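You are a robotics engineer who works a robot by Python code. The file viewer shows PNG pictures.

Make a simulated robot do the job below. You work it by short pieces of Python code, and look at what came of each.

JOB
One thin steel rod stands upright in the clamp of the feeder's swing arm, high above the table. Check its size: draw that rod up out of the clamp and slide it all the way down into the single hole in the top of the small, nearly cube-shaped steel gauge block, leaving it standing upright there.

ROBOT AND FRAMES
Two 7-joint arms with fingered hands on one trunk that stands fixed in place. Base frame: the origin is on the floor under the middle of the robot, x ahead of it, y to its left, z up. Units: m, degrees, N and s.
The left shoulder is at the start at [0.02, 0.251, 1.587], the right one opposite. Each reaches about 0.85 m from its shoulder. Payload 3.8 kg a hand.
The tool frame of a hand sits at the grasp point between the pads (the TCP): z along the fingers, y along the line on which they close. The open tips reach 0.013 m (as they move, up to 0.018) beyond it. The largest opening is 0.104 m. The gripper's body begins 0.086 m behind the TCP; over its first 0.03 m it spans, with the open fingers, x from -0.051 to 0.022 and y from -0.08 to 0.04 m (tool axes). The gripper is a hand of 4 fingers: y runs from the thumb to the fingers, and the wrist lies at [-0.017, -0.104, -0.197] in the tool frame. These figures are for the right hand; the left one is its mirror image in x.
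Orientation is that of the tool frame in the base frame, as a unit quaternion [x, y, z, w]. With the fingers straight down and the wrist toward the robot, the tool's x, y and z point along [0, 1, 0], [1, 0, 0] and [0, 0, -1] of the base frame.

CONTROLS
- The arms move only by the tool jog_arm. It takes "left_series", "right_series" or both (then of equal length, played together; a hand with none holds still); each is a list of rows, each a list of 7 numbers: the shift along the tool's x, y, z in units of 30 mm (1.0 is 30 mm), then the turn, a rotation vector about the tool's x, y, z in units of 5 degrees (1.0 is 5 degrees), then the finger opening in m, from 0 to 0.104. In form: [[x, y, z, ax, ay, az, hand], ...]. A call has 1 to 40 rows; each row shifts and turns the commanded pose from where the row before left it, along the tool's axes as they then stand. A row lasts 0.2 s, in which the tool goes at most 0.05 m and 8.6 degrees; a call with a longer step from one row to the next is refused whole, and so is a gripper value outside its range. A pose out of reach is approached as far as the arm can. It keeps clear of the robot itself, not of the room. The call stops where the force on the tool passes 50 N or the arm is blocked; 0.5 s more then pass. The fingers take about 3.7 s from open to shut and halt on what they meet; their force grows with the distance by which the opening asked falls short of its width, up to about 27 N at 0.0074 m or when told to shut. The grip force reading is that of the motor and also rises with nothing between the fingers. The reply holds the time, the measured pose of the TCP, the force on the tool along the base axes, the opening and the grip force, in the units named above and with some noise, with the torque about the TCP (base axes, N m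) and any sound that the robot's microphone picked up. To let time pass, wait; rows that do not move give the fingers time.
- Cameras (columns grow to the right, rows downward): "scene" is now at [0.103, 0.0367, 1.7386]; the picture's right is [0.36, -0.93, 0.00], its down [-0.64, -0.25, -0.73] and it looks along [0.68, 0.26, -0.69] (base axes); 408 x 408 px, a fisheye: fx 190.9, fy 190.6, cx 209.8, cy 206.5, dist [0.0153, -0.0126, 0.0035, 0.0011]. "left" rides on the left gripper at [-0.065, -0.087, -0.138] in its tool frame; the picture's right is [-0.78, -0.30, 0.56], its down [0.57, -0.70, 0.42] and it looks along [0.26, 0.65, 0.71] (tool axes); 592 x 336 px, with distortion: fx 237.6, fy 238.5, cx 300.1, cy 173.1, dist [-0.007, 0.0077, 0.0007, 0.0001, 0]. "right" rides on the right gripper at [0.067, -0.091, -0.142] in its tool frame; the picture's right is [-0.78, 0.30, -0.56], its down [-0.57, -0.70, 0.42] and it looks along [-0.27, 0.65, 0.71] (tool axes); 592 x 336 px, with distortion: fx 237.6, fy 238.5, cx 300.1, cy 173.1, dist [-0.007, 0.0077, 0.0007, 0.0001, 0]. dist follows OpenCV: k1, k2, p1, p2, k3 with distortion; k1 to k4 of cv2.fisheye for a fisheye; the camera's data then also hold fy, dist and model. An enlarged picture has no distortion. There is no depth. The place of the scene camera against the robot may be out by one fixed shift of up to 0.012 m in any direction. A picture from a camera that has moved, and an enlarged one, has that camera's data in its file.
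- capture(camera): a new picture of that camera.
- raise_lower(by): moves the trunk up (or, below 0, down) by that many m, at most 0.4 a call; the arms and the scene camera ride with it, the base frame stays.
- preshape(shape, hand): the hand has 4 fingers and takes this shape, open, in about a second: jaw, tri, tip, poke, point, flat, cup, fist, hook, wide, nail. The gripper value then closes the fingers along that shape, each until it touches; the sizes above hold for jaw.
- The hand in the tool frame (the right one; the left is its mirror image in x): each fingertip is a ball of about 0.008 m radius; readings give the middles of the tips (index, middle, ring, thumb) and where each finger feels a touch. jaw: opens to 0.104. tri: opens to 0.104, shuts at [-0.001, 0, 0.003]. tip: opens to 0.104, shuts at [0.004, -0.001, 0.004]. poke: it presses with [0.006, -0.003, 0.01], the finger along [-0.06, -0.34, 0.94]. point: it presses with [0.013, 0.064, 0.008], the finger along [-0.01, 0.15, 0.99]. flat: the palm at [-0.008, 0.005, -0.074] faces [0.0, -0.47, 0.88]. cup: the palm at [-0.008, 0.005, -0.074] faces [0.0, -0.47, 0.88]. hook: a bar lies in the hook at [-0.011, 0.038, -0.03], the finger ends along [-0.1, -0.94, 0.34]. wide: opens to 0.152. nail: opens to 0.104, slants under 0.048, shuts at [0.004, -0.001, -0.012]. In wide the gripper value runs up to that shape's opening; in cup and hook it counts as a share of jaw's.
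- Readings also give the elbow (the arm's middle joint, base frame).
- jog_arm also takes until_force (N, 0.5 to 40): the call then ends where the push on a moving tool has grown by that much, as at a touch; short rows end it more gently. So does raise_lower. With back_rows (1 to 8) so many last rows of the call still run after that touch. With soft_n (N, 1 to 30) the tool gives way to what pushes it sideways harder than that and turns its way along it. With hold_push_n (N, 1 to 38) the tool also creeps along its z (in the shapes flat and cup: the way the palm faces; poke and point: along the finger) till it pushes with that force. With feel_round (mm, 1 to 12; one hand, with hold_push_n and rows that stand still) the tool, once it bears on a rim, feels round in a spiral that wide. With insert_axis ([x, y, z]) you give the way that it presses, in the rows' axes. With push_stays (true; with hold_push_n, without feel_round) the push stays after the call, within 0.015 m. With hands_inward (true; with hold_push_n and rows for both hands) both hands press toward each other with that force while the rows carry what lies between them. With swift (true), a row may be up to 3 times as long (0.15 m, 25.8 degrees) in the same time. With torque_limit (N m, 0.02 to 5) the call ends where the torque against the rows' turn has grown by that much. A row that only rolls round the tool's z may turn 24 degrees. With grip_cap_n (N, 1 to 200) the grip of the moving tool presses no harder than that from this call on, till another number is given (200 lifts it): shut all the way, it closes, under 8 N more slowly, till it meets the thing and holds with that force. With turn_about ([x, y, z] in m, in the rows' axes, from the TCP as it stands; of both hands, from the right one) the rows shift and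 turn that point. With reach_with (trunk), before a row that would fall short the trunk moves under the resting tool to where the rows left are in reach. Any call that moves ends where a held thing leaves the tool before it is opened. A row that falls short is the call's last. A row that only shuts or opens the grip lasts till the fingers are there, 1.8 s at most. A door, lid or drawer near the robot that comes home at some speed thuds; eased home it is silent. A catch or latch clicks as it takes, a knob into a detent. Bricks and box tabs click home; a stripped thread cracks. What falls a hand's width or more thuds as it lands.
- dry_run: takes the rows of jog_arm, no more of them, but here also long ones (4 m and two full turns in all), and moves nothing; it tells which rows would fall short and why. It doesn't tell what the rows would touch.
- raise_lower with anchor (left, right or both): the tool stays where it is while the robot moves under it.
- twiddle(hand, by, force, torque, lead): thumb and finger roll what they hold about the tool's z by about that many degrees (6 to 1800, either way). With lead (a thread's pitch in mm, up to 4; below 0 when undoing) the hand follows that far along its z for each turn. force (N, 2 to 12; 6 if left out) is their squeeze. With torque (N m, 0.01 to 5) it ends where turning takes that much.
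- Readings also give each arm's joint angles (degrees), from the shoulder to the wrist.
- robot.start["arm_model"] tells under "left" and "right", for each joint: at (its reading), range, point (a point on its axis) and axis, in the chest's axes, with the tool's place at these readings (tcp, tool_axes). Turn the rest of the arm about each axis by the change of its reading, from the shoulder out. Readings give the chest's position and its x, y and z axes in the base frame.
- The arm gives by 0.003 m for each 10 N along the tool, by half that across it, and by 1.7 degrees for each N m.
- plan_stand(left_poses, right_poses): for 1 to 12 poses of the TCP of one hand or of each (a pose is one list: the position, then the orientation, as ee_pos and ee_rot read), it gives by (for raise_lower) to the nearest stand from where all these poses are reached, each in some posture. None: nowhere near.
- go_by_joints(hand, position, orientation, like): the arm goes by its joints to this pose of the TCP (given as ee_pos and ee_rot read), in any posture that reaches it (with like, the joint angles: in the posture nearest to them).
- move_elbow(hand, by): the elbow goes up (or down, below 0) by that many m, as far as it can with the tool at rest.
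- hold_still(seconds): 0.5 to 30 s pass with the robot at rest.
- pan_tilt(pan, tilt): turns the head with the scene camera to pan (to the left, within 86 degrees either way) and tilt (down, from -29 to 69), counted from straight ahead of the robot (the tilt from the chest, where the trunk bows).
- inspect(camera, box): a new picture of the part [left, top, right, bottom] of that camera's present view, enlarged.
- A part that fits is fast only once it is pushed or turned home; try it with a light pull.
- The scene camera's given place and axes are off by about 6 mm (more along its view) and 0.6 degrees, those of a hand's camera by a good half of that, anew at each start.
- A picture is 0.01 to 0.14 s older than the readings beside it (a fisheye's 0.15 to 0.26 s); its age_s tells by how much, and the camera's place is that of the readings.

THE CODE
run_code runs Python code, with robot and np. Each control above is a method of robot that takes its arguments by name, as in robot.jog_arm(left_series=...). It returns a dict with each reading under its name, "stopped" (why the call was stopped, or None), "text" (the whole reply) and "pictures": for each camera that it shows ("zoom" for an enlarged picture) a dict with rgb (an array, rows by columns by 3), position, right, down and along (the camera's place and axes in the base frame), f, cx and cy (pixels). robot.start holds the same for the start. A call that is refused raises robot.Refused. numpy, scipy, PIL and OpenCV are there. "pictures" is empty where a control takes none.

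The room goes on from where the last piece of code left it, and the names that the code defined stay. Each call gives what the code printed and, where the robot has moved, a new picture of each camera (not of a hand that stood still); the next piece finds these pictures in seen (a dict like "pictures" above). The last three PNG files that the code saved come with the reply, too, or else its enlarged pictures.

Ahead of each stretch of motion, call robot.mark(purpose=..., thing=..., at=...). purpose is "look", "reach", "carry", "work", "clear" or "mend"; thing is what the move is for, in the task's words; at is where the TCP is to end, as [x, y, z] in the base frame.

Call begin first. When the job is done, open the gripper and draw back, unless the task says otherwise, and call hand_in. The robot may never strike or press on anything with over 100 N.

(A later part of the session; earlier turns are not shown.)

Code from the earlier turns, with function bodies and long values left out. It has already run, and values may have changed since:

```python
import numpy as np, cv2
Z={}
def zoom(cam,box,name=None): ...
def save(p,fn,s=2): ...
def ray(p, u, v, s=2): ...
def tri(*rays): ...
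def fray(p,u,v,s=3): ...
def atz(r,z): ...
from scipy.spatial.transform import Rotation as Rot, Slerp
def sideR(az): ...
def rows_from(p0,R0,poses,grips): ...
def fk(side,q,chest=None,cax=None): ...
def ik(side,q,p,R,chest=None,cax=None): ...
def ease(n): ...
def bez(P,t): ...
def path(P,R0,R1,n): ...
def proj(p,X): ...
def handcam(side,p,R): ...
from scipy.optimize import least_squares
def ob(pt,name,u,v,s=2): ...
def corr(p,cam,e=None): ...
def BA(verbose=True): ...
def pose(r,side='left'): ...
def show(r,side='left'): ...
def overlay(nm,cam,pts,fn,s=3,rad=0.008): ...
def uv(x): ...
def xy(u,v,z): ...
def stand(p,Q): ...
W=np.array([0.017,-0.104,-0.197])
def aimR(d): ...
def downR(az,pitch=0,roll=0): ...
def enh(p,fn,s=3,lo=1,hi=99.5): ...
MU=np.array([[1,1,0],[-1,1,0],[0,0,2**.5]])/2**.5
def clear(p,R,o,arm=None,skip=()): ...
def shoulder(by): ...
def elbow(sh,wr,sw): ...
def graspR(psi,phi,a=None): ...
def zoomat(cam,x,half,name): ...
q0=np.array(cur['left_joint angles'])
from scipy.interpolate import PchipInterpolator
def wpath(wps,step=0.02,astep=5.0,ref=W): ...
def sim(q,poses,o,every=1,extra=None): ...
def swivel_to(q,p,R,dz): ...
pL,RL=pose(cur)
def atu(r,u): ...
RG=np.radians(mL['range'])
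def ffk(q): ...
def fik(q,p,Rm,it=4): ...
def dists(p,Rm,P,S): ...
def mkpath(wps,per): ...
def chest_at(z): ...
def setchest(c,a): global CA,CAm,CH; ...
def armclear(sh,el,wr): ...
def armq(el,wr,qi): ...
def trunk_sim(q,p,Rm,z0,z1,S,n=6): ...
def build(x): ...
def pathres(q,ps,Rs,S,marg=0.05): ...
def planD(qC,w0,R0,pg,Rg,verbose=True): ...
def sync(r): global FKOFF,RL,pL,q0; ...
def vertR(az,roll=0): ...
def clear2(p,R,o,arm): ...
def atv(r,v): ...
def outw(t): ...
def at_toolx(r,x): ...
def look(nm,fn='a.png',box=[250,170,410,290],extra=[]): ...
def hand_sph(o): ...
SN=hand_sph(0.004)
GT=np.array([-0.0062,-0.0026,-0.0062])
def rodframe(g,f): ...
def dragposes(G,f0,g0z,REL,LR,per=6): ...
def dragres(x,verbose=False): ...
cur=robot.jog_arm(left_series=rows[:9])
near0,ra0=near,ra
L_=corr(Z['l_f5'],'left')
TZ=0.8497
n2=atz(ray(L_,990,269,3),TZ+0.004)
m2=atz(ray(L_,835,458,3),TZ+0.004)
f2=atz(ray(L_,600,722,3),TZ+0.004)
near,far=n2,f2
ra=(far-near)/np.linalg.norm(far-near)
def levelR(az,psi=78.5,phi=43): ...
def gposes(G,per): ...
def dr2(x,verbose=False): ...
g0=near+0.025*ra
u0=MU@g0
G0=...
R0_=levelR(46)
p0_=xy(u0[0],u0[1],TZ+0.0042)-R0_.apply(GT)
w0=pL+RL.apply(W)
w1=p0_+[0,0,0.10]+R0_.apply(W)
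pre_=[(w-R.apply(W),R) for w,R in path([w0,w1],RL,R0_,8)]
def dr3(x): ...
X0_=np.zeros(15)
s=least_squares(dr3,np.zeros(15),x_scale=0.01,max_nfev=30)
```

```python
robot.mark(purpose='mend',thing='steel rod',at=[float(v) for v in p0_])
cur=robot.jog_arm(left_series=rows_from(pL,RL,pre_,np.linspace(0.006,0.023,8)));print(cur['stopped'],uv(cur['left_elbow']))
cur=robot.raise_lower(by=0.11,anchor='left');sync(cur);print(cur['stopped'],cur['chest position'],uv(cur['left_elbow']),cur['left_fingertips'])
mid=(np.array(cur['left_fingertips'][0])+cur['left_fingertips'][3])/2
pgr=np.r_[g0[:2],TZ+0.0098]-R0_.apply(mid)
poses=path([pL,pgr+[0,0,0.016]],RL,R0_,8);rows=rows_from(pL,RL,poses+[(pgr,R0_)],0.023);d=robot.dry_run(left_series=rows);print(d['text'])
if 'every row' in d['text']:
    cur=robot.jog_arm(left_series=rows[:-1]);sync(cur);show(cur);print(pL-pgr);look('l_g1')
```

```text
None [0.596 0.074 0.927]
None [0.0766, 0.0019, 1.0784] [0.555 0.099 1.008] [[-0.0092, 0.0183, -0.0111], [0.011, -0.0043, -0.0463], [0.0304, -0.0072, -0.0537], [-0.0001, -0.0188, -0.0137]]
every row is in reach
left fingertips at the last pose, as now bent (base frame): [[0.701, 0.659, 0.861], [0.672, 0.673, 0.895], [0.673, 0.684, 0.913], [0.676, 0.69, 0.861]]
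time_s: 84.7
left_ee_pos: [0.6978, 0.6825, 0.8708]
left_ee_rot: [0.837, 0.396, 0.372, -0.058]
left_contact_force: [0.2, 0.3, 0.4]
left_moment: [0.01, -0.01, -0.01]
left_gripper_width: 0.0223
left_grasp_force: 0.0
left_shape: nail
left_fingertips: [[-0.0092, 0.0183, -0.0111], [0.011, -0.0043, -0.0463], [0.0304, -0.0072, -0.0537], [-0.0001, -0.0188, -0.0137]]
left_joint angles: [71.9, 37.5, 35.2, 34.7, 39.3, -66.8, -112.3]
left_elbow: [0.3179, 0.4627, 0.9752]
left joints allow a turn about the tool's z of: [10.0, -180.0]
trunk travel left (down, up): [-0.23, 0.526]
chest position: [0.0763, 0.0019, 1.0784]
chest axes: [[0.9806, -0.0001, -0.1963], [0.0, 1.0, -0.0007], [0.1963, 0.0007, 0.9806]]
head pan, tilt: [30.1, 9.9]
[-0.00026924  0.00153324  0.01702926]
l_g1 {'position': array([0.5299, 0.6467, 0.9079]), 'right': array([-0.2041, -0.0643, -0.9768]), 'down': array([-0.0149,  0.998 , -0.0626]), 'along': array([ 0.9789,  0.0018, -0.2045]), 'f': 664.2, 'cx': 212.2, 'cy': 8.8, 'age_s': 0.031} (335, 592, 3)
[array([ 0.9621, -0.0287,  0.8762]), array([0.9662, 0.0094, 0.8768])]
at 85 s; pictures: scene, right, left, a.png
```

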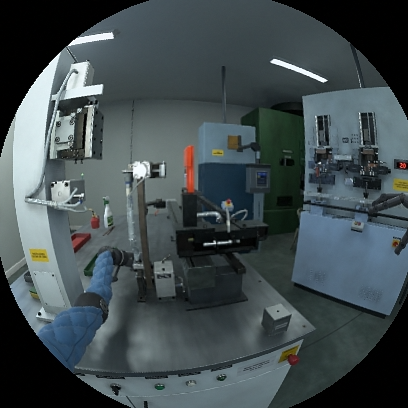

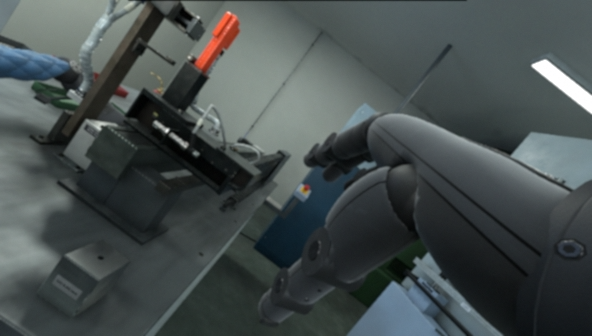

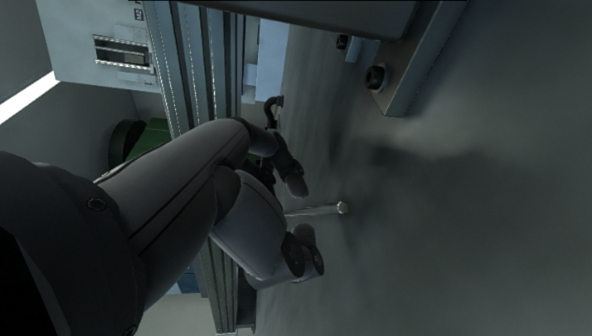

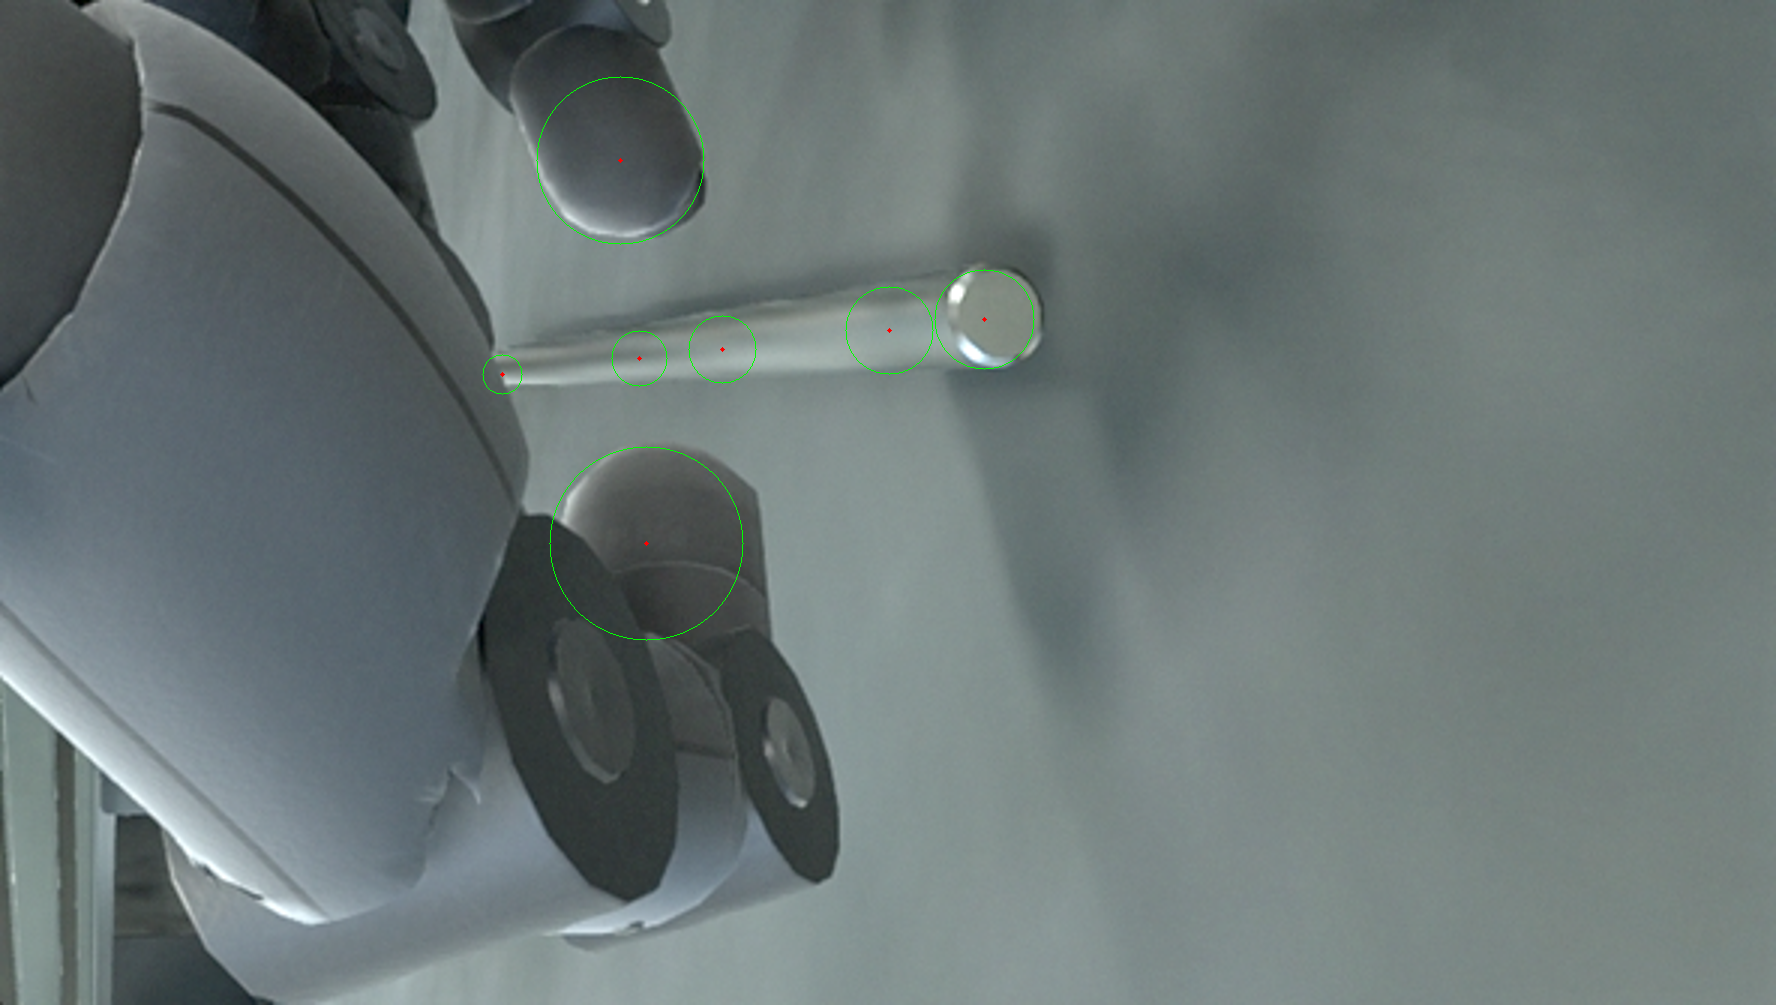

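```python
poses=[(pL+(pgr-pL)*[min(1,1.6*t),min(1,1.6*t),0]+[0,0,-0.021*t],RL) for t in np.linspace(0,1,11)[1:]]
cur=robot.jog_arm(left_series=rows_from(pL,RL,poses,0.023),until_force=2.0);sync(cur);print(cur['stopped'],pL-pgr,cur.get('left_touch'))
dn=[float(v) for v in RL.inv().apply([0,0,-1])]
try:
    cur=robot.jog_arm(left_series=[[0,0,0,0,0,0,0.0]]*3,grip_cap_n=8,hold_push_n=5,insert_axis=dn);AXOK=True
except robot.Refused as e:
    print('refused',e);AXOK=False;cur=robot.jog_arm(left_series=[[0,0,0,0,0,0,0.0]]*3,grip_cap_n=8,hold_push_n=4)
sync(cur);show(cur);look('l_g2')
```

```text
stopped in row 10 (left hand): the force on the tool changed by as much as was asked; the commanded pose now lies on the row's line, as far along as the tool got [ 0.00023076 -0.00076676 -0.00027074] [None, None, None, [-0.0038, -0.0228, -0.0056]]
time_s: 89.7
left_ee_pos: [0.6982, 0.6798, 0.8532]
left_ee_rot: [0.837, 0.396, 0.374, -0.055]
left_contact_force: [1.1, -0.4, 5.5]
left_mean force: [1.06, -0.33, 4.86]
left_moment: [0.01, 0.03, -0.01]
left_gripper_width: 0.0035
left_grasp_force: 4.5
left_shape: nail
left_fingertips: [[-0.0081, 0.0067, -0.0119], [0.0113, -0.0048, -0.052], [0.0299, -0.0066, -0.0594], [0.0008, -0.013, -0.0137]]
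left_touch: [[-0.0039, 0.0011, -0.006], -, -, [-0.0049, -0.009, -0.0094]]
left_joint angles: [70.8, 37.3, 35.9, 33.0, 40.5, -64.9, -114.4]
left_elbow: [0.3201, 0.4615, 0.9729]
left joints allow a turn about the tool's z of: [0.0, -180.0]
trunk travel left (down, up): [-0.23, 0.526]
chest position: [0.0774, 0.0007, 1.0786]
chest axes: [[0.9806, 0.0, -0.1959], [0.0, 1.0, -0.0001], [0.1959, 0.0001, 0.9806]]
head pan, tilt: [30.1, 9.9]
l_g2 {'position': array([0.5313, 0.6456, 0.891 ]), 'right': array([-0.2009, -0.065 , -0.9774]), 'down': array([-0.0156,  0.9979, -0.0631]), 'along': array([ 0.9795,  0.0026, -0.2015]), 'f': 664.2, 'cx': 212.2, 'cy': 8.8, 'age_s': 0.052} (335, 592, 3)
[array([ 0.9604, -0.0192,  0.8576]), array([0.9654, 0.0017, 0.8609])]
at 90 s; pictures: scene, left, a.png
```

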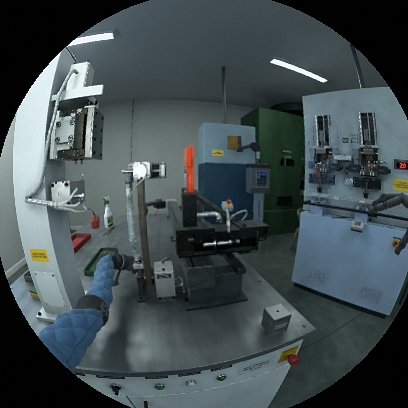

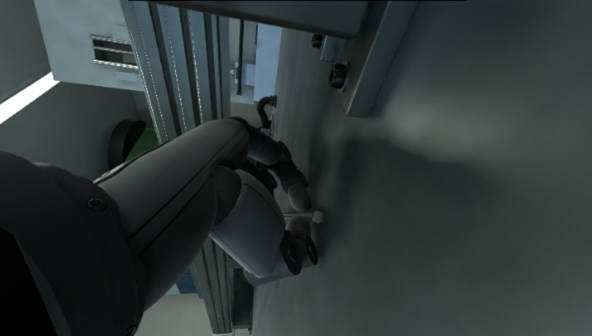

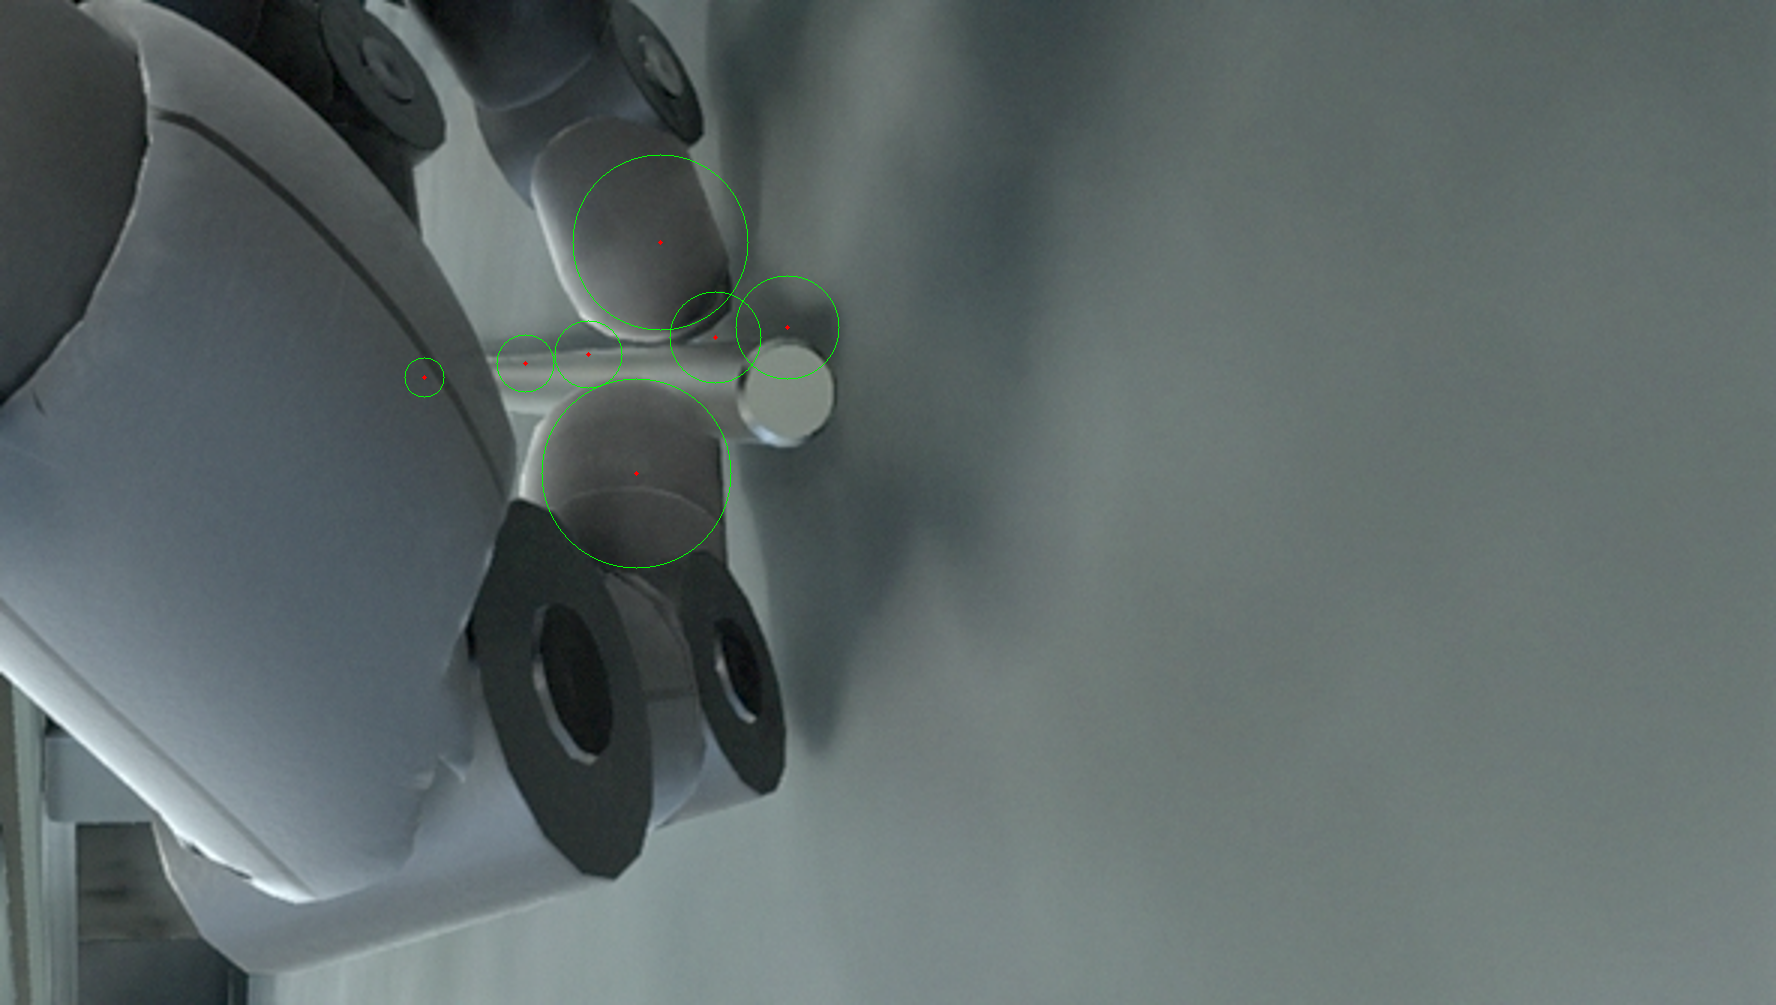

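```python
GT=np.array([-0.0045,-0.004,-0.0077])
def haz(R):
    y=R.apply([0,1,0]);return np.degrees(np.arctan2(y[1],y[0]))+90
def slide(wps,step=0.008,check=0.012,push=5,go=True):
    global cur
    g=MU@(pL+RL.apply(GT));a0=haz(RL);G=np.array([[g[0],g[1],a0]]+wps)
    t=np.r_[0,np.cumsum(np.maximum(np.linalg.norm(np.diff(G[:,:2],axis=0),axis=1)/step,np.abs(np.diff(G[:,2]))/2.5))]
    n=int(np.ceil(t[-1]));poses=[]
    for y in PchipInterpolator(t,G)(np.clip(ease(n),0,1)*t[-1]):
        R=Rot.from_euler('z',y[2]-a0,degrees=True)*RL;poses.append((xy(y[0],y[1],g[2])-R.apply(GT),R))
    q=np.radians(q0);wh=(9,);wa=9
    for p,R in poses:
        q,P,e=fik(q,p,R.as_matrix(),6);wh=min(wh,clear(p,R,0.004,skip=('table',)));wa=min(wa,armclear(P[1],P[3],P[5]))
    print('plan',n,wh,round(wa,3),np.degrees(q).round(),uv(P[3]),uv(P[5]))
    if go and wh[0]>=check and wa>=check:
        cur=robot.jog_arm(left_series=rows_from(pL,RL,poses,0.0),hold_push_n=push,insert_axis=[float(v) for v in RL.inv().apply([0,0,-1])]);sync(cur);show(cur)
        print('at',uv(pL+RL.apply(GT)),haz(RL));return True
if slide([[0.945,0.04,55]],step=0.006): enh(zoom('left',[200,150,450,336],'l_g3'),'a.png',2)
```

```text
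plan 9 (0.027, 'h15', 'bear') 0.013 [  57.   34.   41.   57.   38.  -69. -101.] [0.524 0.106 0.909] [0.811 0.148 0.983]
time_s: 91.9
left_ee_pos: [0.647, 0.6986, 0.8541]
left_ee_rot: [0.802, 0.46, 0.372, -0.085]
left_contact_force: [1.5, -0.2, 5.4]
left_moment: [-0.01, 0.05, -0.06]
left_gripper_width: 0.0035
left_grasp_force: 4.6
left_shape: nail
left_fingertips: [[-0.0081, 0.0067, -0.0119], [0.0113, -0.0048, -0.052], [0.0299, -0.0066, -0.0594], [0.0014, -0.0123, -0.0138]]
left_touch: [[-0.004, 0.0016, -0.0061], -, -, [-0.0049, -0.0094, -0.0094]]
left_joint angles: [56.1, 33.5, 41.3, 57.4, 38.6, -68.2, -101.0]
left_elbow: [0.2897, 0.4448, 0.9108]
left joints allow a turn about the tool's z of: [40.0, -190.0]
trunk travel left (down, up): [-0.23, 0.526]
chest position: [0.0774, 0.0005, 1.0786]
chest axes: [[0.9806, -0.0001, -0.1958], [0.0, 1.0, 0.0], [0.1958, 0.0, 0.9806]]
head pan, tilt: [30.1, 9.9]
at [0.942 0.039 0.856] 54.911752885486884
l_g3 {'position': array([0.4886, 0.64  , 0.8898]), 'right': array([-0.1834, -0.0924, -0.9787]), 'down': array([-0.1682,  0.9838, -0.0614]), 'along': array([ 0.9686,  0.1534, -0.1959]), 'f': 428.6, 'cx': 250.9, 'cy': 41.6, 'age_s': 0.043} (335, 592, 3)
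at 92 s; pictures: scene, left, a.png
```

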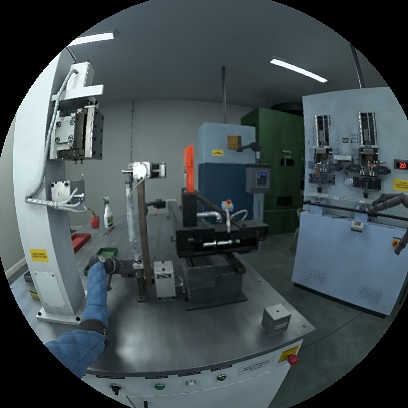

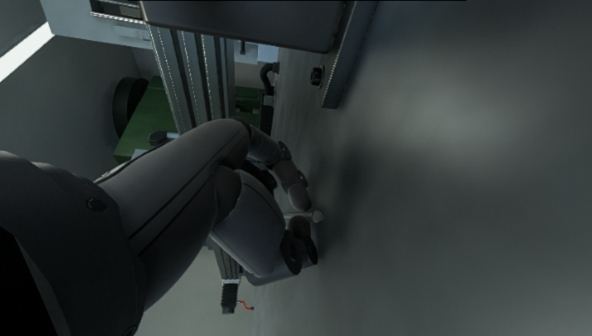

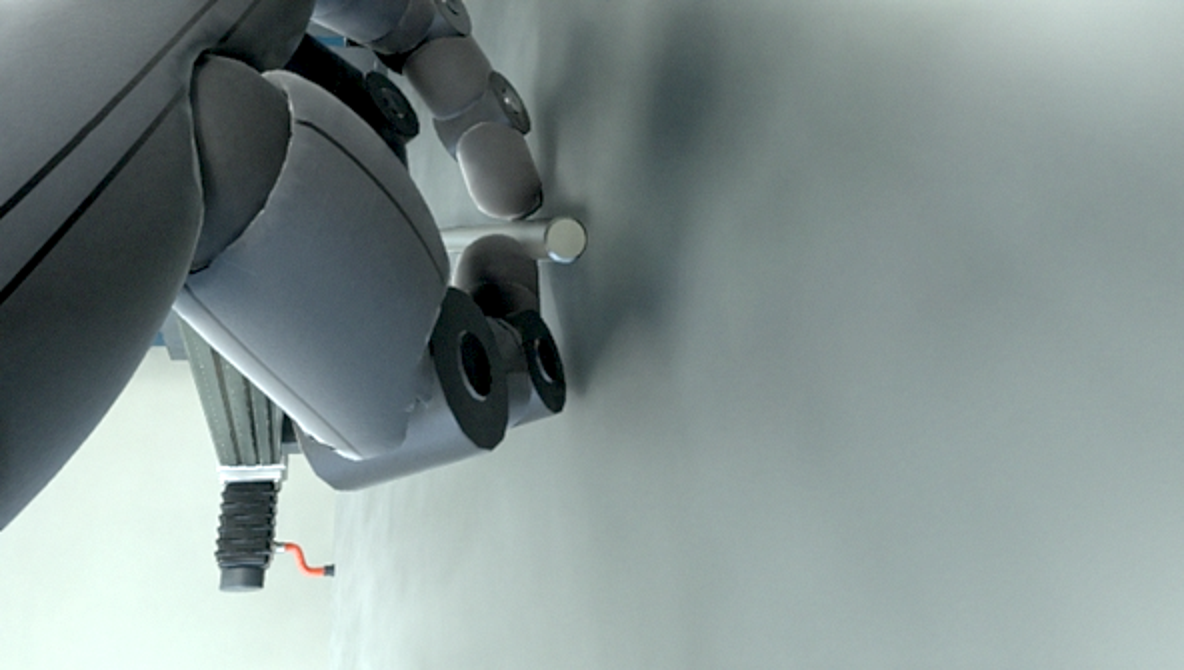

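```python
cur=robot.raise_lower(by=0.085,anchor='left');sync(cur);print(cur['stopped'],cur['chest position'],pL,cur['left_contact_force'],cur.get('left_touch'),cur['left_gripper_width'],q0)
if cur['left_gripper_width']>0.002:
    if slide([[0.915,0.075,70],[0.875,0.092,80]],step=0.006):
        enh(zoom('left',[200,150,450,336],'l_g4'),'a.png',2);enh(zoomat('scene',xy(0.9,0.08,0.87),35,'s_g4'),'b.png',2)
```

```text
None [0.0477, -0.0, 1.1661] [0.6474 0.7004 0.8539] [-0.9, -1.5, 4.7] [[-0.004, 0.0011, -0.0061], None, None, [-0.0053, -0.0095, -0.0098]] 0.004 [  56.8   34.6   42.8   32.6   42.4  -53.2 -117.8]
plan 15 (0.026, 'h3', 'bear') 0.02 [ 37.  16.  50.  79.  17. -54. -81.] [0.421 0.088 0.908] [0.707 0.133 0.984]
time_s: 97.3
left_ee_pos: [0.5596, 0.6916, 0.8543]
left_ee_rot: [0.686, 0.619, 0.345, -0.163]
left_contact_force: [0.5, 0.7, 5.0]
left_moment: [-0.04, 0.02, 0.0]
left_gripper_width: 0.0031
left_grasp_force: 8.1
left_shape: nail
left_fingertips: [[-0.0081, 0.0069, -0.0116], [0.0109, -0.0034, -0.0562], [0.0298, -0.0049, -0.0624], [-0.0003, -0.0123, -0.0133]]
left_touch: [[-0.0041, 0.0014, -0.0047], -, -, [-0.0048, -0.01, -0.0083]]
left_joint angles: [36.2, 16.4, 49.1, 79.4, 17.7, -53.4, -81.1]
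left_elbow: [0.2301, 0.3647, 0.9075]
left joints allow a turn about the tool's z of: [100.0, -160.0]
trunk travel left (down, up): [-0.315, 0.441]
chest position: [0.0477, 0.0001, 1.1662]
chest axes: [[0.9928, 0.0, -0.1202], [0.0, 1.0, 0.0], [0.1202, 0.0, 0.9928]]
head pan, tilt: [30.1, 9.9]
at [0.875 0.092 0.856] 79.4053746710469
l_g4 {'position': array([0.4405, 0.5704, 0.8894]), 'right': array([-0.1304, -0.1547, -0.9793]), 'down': array([-0.5636,  0.8242, -0.0552]), 'along': array([ 0.8157,  0.5448, -0.1947]), 'f': 428.6, 'cx': 250.9, 'cy': 41.6, 'age_s': 0.029} (335, 592, 3)
at 97 s; pictures: scene, right, left, a.png, b.png
```

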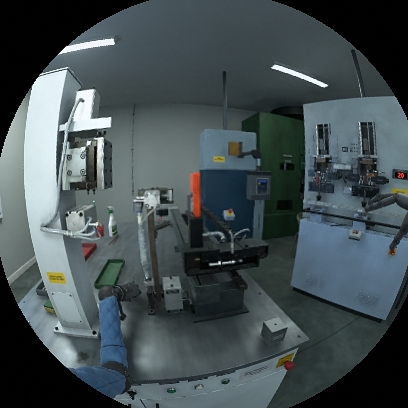

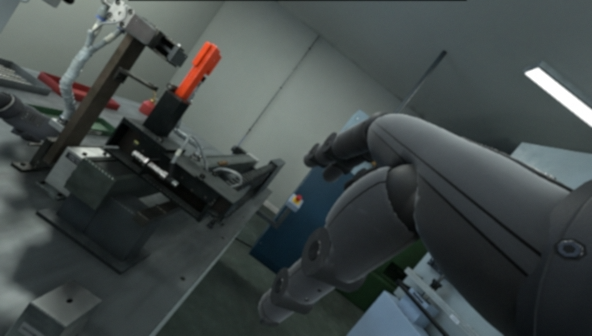

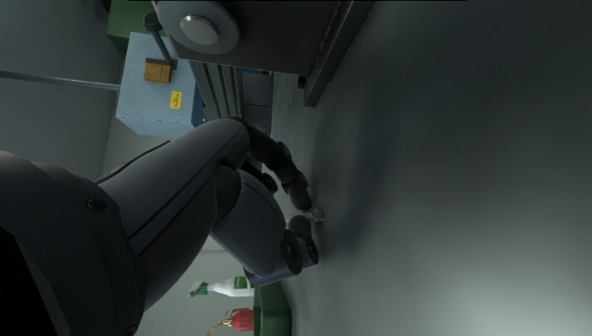

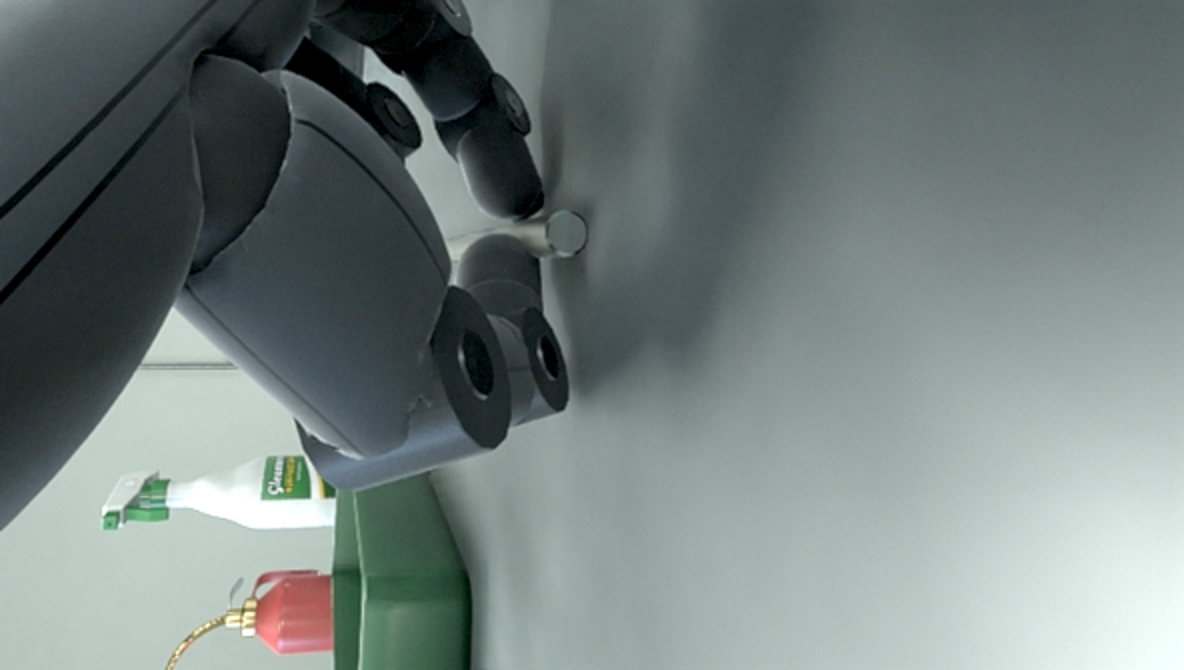

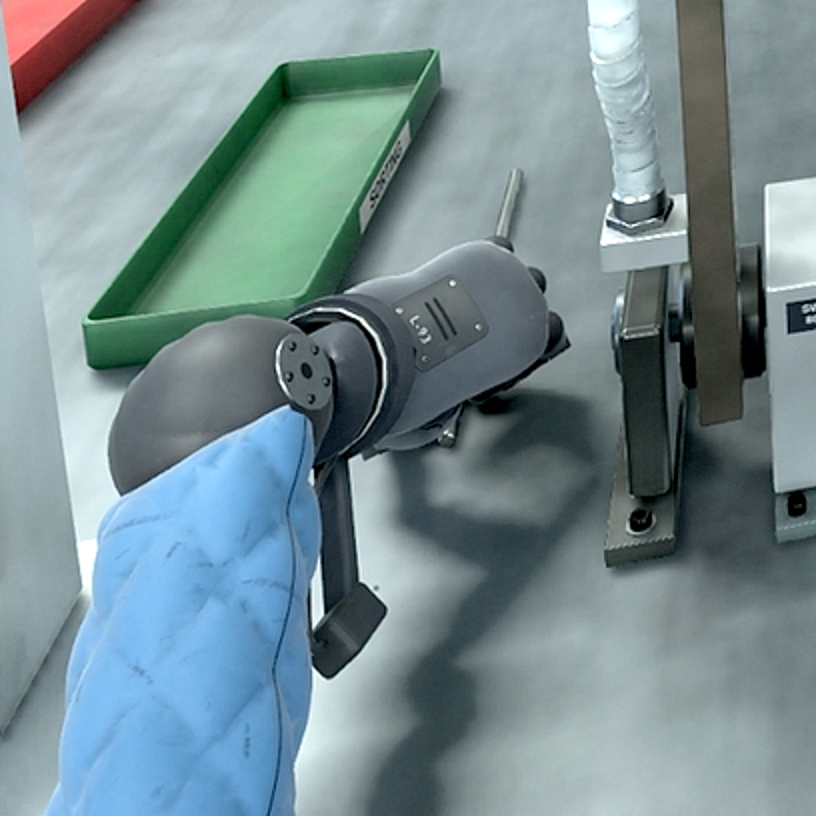

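```python
cur=robot.raise_lower(by=0.125,anchor='both');sync(cur);print(cur['stopped'],cur['chest position'],pL,cur['left_contact_force'],cur.get('left_touch'),cur['left_gripper_width'],q0)
if cur['left_gripper_width']>0.002:
    if slide([[0.78,0.098,79],[0.68,0.075,80],[0.555,0.03,82]],step=0.011):
        enh(zoom('left',[200,150,450,336],'l_g5'),'a.png',2);enh(zoomat('scene',xy(0.65,0.05,0.87),50,'s_g5'),'b.png',3)
```

```text
None [0.0215, -0.0006, 1.2895] [0.5597 0.6915 0.8541] [-0.4, -0.3, 6.8] [[-0.0039, 0.0011, -0.006], None, None, [-0.0045, -0.0081, -0.008]] 0.0033 [ 33.2  19.7  47.2  49.2  32.  -28.3 -97.1]
plan 31 (0.026, 'h2', 'foot') 0.034 [-11. -23.  34. 119.   5. -32. -68.] [0.094 0.102 0.987] [0.391 0.069 0.986]
time_s: 104.6
left_ee_pos: [0.4261, 0.5238, 0.8545]
left_ee_rot: [0.678, 0.628, 0.343, -0.167]
left_contact_force: [0.9, 1.2, 0.1]
left_moment: [0.02, -0.01, -0.01]
left_gripper_width: 0.0025
left_grasp_force: 8.6
left_shape: nail
left_fingertips: [[-0.0081, 0.0069, -0.0116], [0.0112, -0.0027, -0.0582], [0.03, -0.0053, -0.0635], [-0.0001, -0.0116, -0.0124]]
left_touch: [[-0.0052, 0.0009, -0.0059], -, -, [-0.0037, -0.0081, -0.0054]]
left_joint angles: [-0.7, -6.5, 39.2, 106.0, 13.9, -37.3, -67.5]
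left_elbow: [0.0439, 0.2326, 0.9649]
left joints allow a turn about the tool's z of: [250.0, 0.0]
trunk travel left (down, up): [-0.44, 0.316]
chest position: [0.0206, -0.0006, 1.2886]
chest axes: [[0.9989, 0.0, -0.0468], [0.0, 1.0, 0.0002], [0.0468, -0.0002, 0.9989]]
head pan, tilt: [30.1, 9.9]
stops so far: 1
stopped in row 21 (left hand): the arm was blocked (hand on something outside); the commanded pose is now the measured one
at [0.662 0.068 0.856] 80.88201590570065
l_g5 {'position': array([0.3079, 0.3983, 0.89  ]), 'right': array([-0.1239, -0.1595, -0.9794]), 'down': array([-0.5829,  0.8105, -0.0582]), 'along': array([ 0.803 ,  0.5637, -0.1934]), 'f': 428.6, 'cx': 250.9, 'cy': 41.6, 'age_s': 0.034} (335, 592, 3)
at 105 s; pictures: scene, left, a.png, b.png
```

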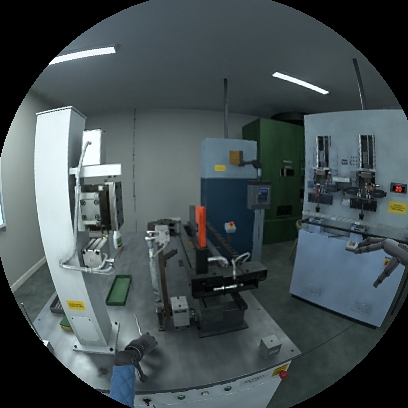

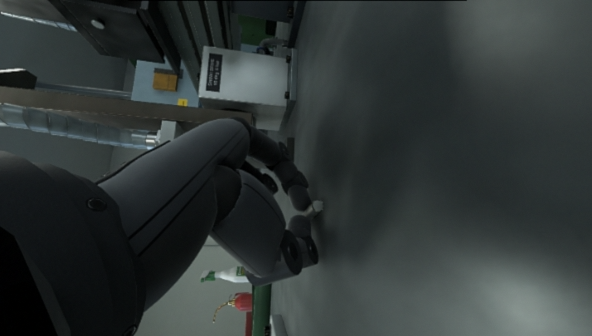

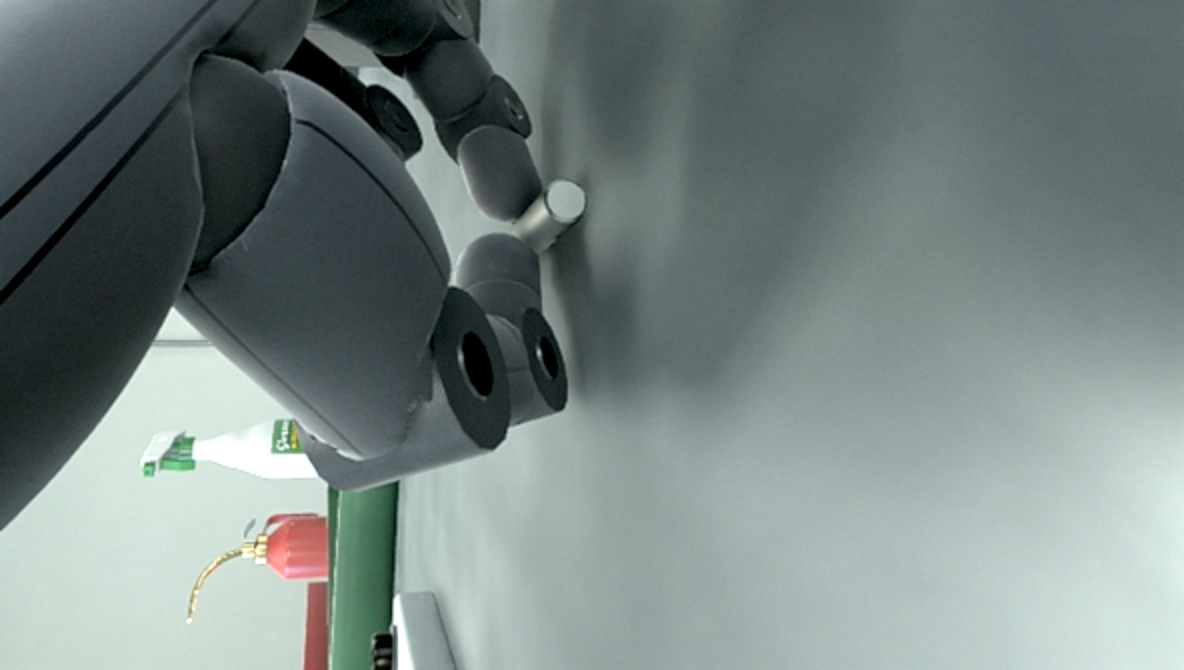

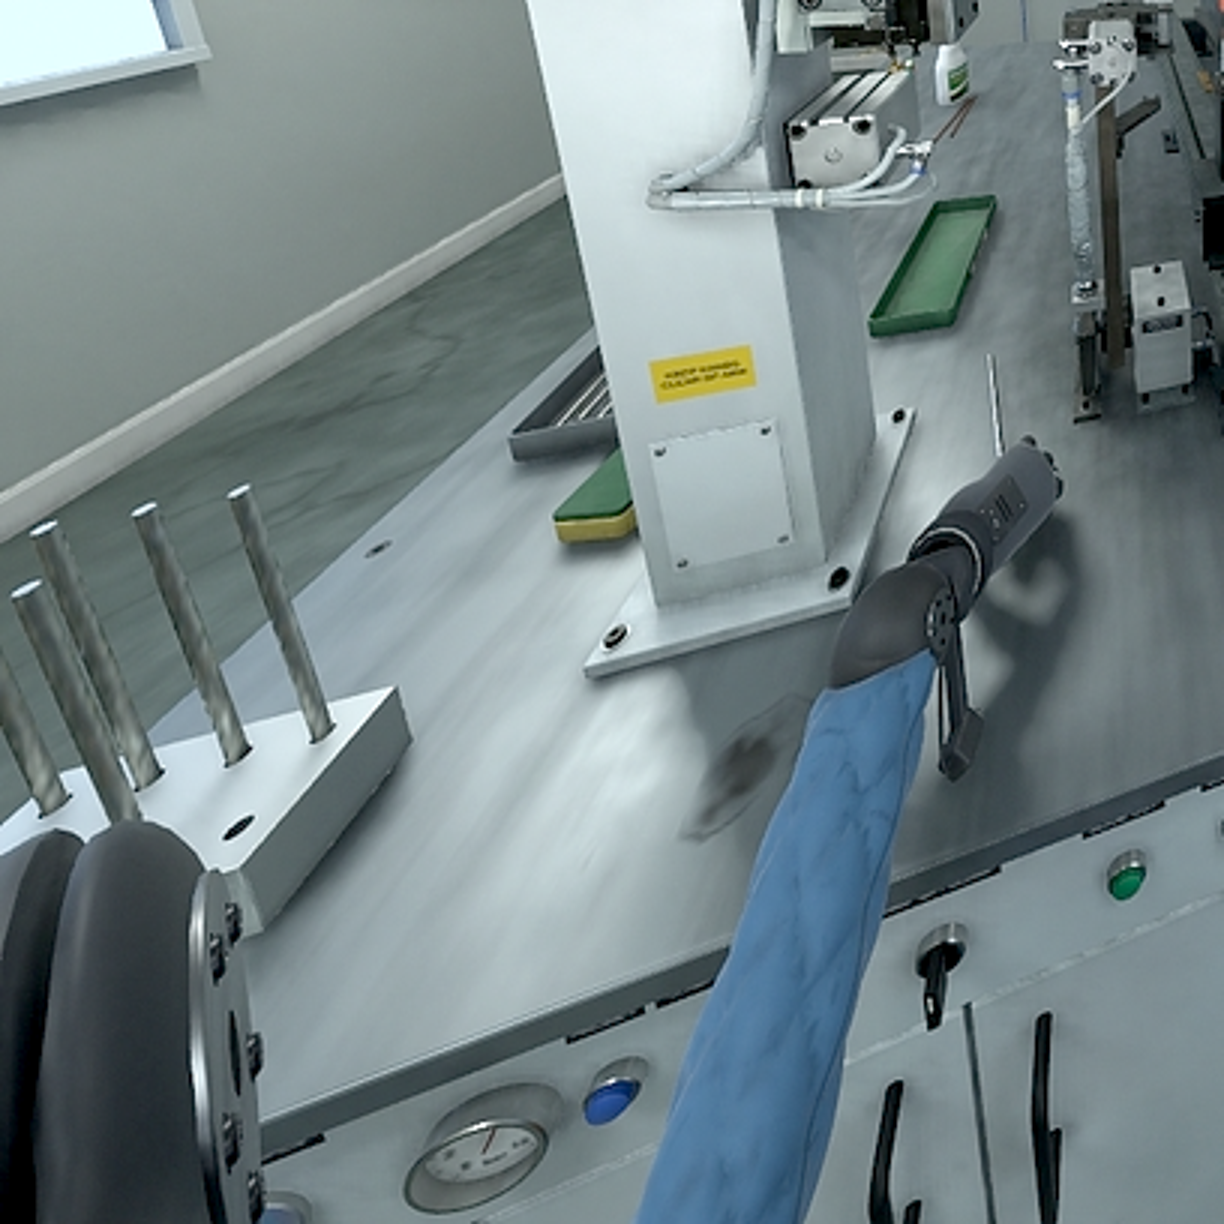

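```python
print('far',uv(atz(ray(corr(Z['s_g5'],'scene'),991,357,3),TZ+.004)))
if slide([[0.565,0.042,68]],step=0.006,push=4):
    enh(zoom('left',[200,150,450,336],'l_g6'),'a.png',2);enh(zoomat('scene',xy(0.66,0.05,0.87),36,'s_g6'),'b.png',3)
```

```text
far [0.87  0.115 0.854]
plan 17 (0.066, 'h1', 'foot') 0.088 [-19.  -8.  30. 119.  26. -36. -73.] [0.119 0.192 0.978] [0.409 0.116 0.984]
time_s: 105.4
left_ee_pos: [0.4249, 0.524, 0.8539]
left_ee_rot: [0.679, 0.628, 0.343, -0.167]
left_contact_force: [-0.1, -0.1, 0.4]
left_moment: [0.0, -0.02, 0.01]
left_gripper_width: 0.0024
left_grasp_force: 3.9
left_shape: nail
left_fingertips: [[-0.0081, 0.0069, -0.0116], [0.01, -0.0033, -0.0535], [0.0292, -0.0063, -0.0604], [0.0002, -0.0126, -0.0131]]
left_touch: [[-0.0048, 0.0012, -0.0042], -, -, [-0.0051, -0.0083, -0.0065]]
left_joint angles: [-0.8, -6.6, 39.2, 106.1, 13.9, -37.2, -67.4]
left_elbow: [0.0429, 0.2336, 0.9634]
left joints allow a turn about the tool's z of: [250.0, 0.0]
trunk travel left (down, up): [-0.44, 0.316]
chest position: [0.0203, -0.0008, 1.2887]
chest axes: [[0.9989, 0.0, -0.0465], [0.0, 1.0, 0.0004], [0.0465, -0.0004, 0.9989]]
head pan, tilt: [30.1, 9.9]
stops so far: 2
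stopped in row 2 (left hand): the arm was blocked (hand on something outside); the commanded pose is now the measured one
at [0.661 0.069 0.856] 80.81531450922517
l_g6 {'position': array([0.307 , 0.4   , 0.8892]), 'right': array([-0.1243, -0.1595, -0.9793]), 'down': array([-0.5827,  0.8106, -0.0581]), 'along': array([ 0.8031,  0.5634, -0.1936]), 'f': 428.6, 'cx': 250.9, 'cy': 41.6, 'age_s': 0.031} (335, 592, 3)
at 105 s; pictures: scene, a.png, b.png
```

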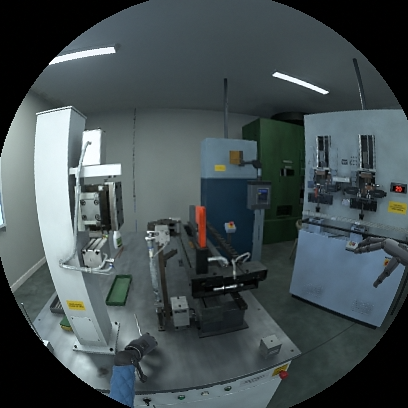

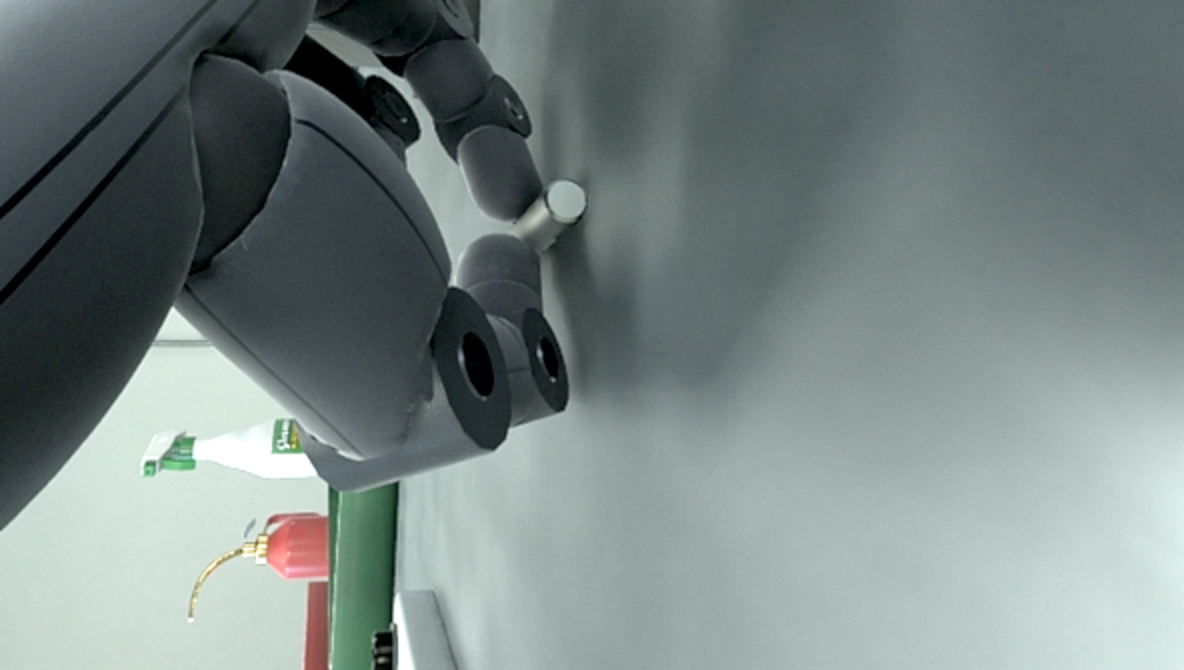

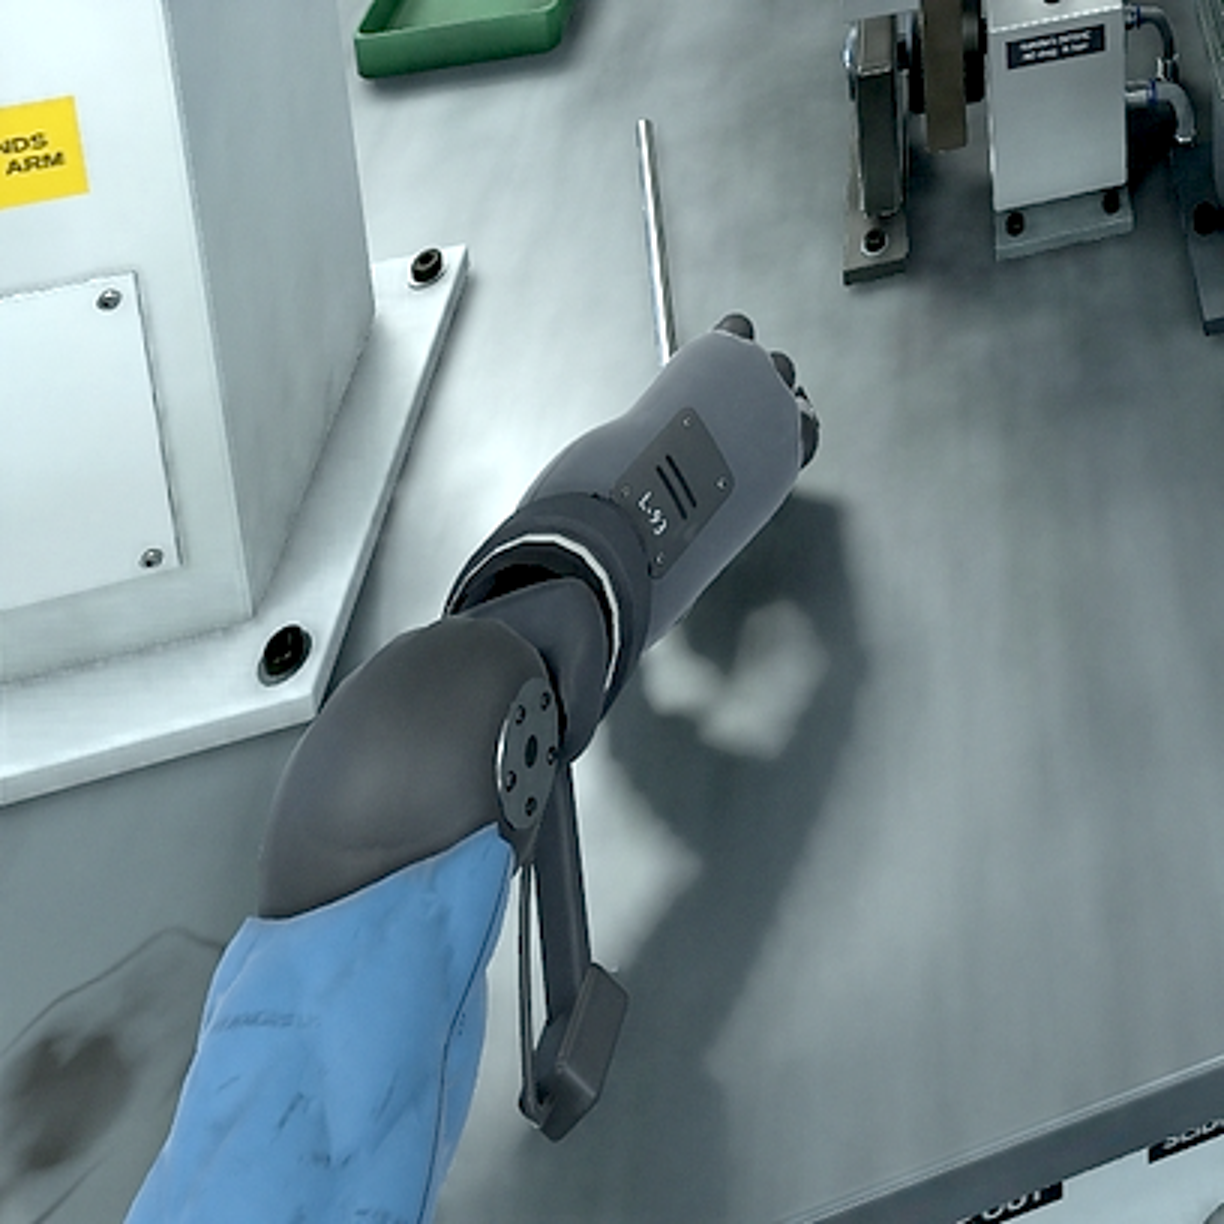

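```python
g=MU@(pL+RL.apply(GT));a0=haz(RL);poses=[]
for t in np.linspace(0,1,11)[1:]:
    R=Rot.from_euler('z',(68-a0)*t,degrees=True)*RL;poses.append((xy(g[0]+(0.565-g[0])*t,g[1]+(0.042-g[1])*t,g[2])-R.apply(GT),R))
print(robot.dry_run(left_series=rows_from(pL,RL,poses,0.0))['text'])
P=ffk(np.radians(q0))[2];print(P[1],P[3],P[5])
for sw in (-110,-100,-90,-75,-60,-45):print(sw,elbow(P[1],P[5],sw).round(3))
```

```text
every row is in reach
left fingertips at the last pose, as now bent (base frame): [[0.378, 0.422, 0.857], [0.356, 0.414, 0.898], [0.353, 0.425, 0.915], [0.361, 0.434, 0.859]]
[0.03950324 0.25031814 1.28669109] [0.04360283 0.23233783 0.96349076] [0.27307292 0.42326917 0.98278318]
-110 [0.088 0.189 0.973]
-100 [0.059 0.215 0.965]
-90 [0.033 0.246 0.963]
-75 [0.002 0.297 0.968]
-60 [-0.017  0.351  0.984]
-45 [-0.024  0.405  1.01 ]
at 105 s; pictures: scene
```

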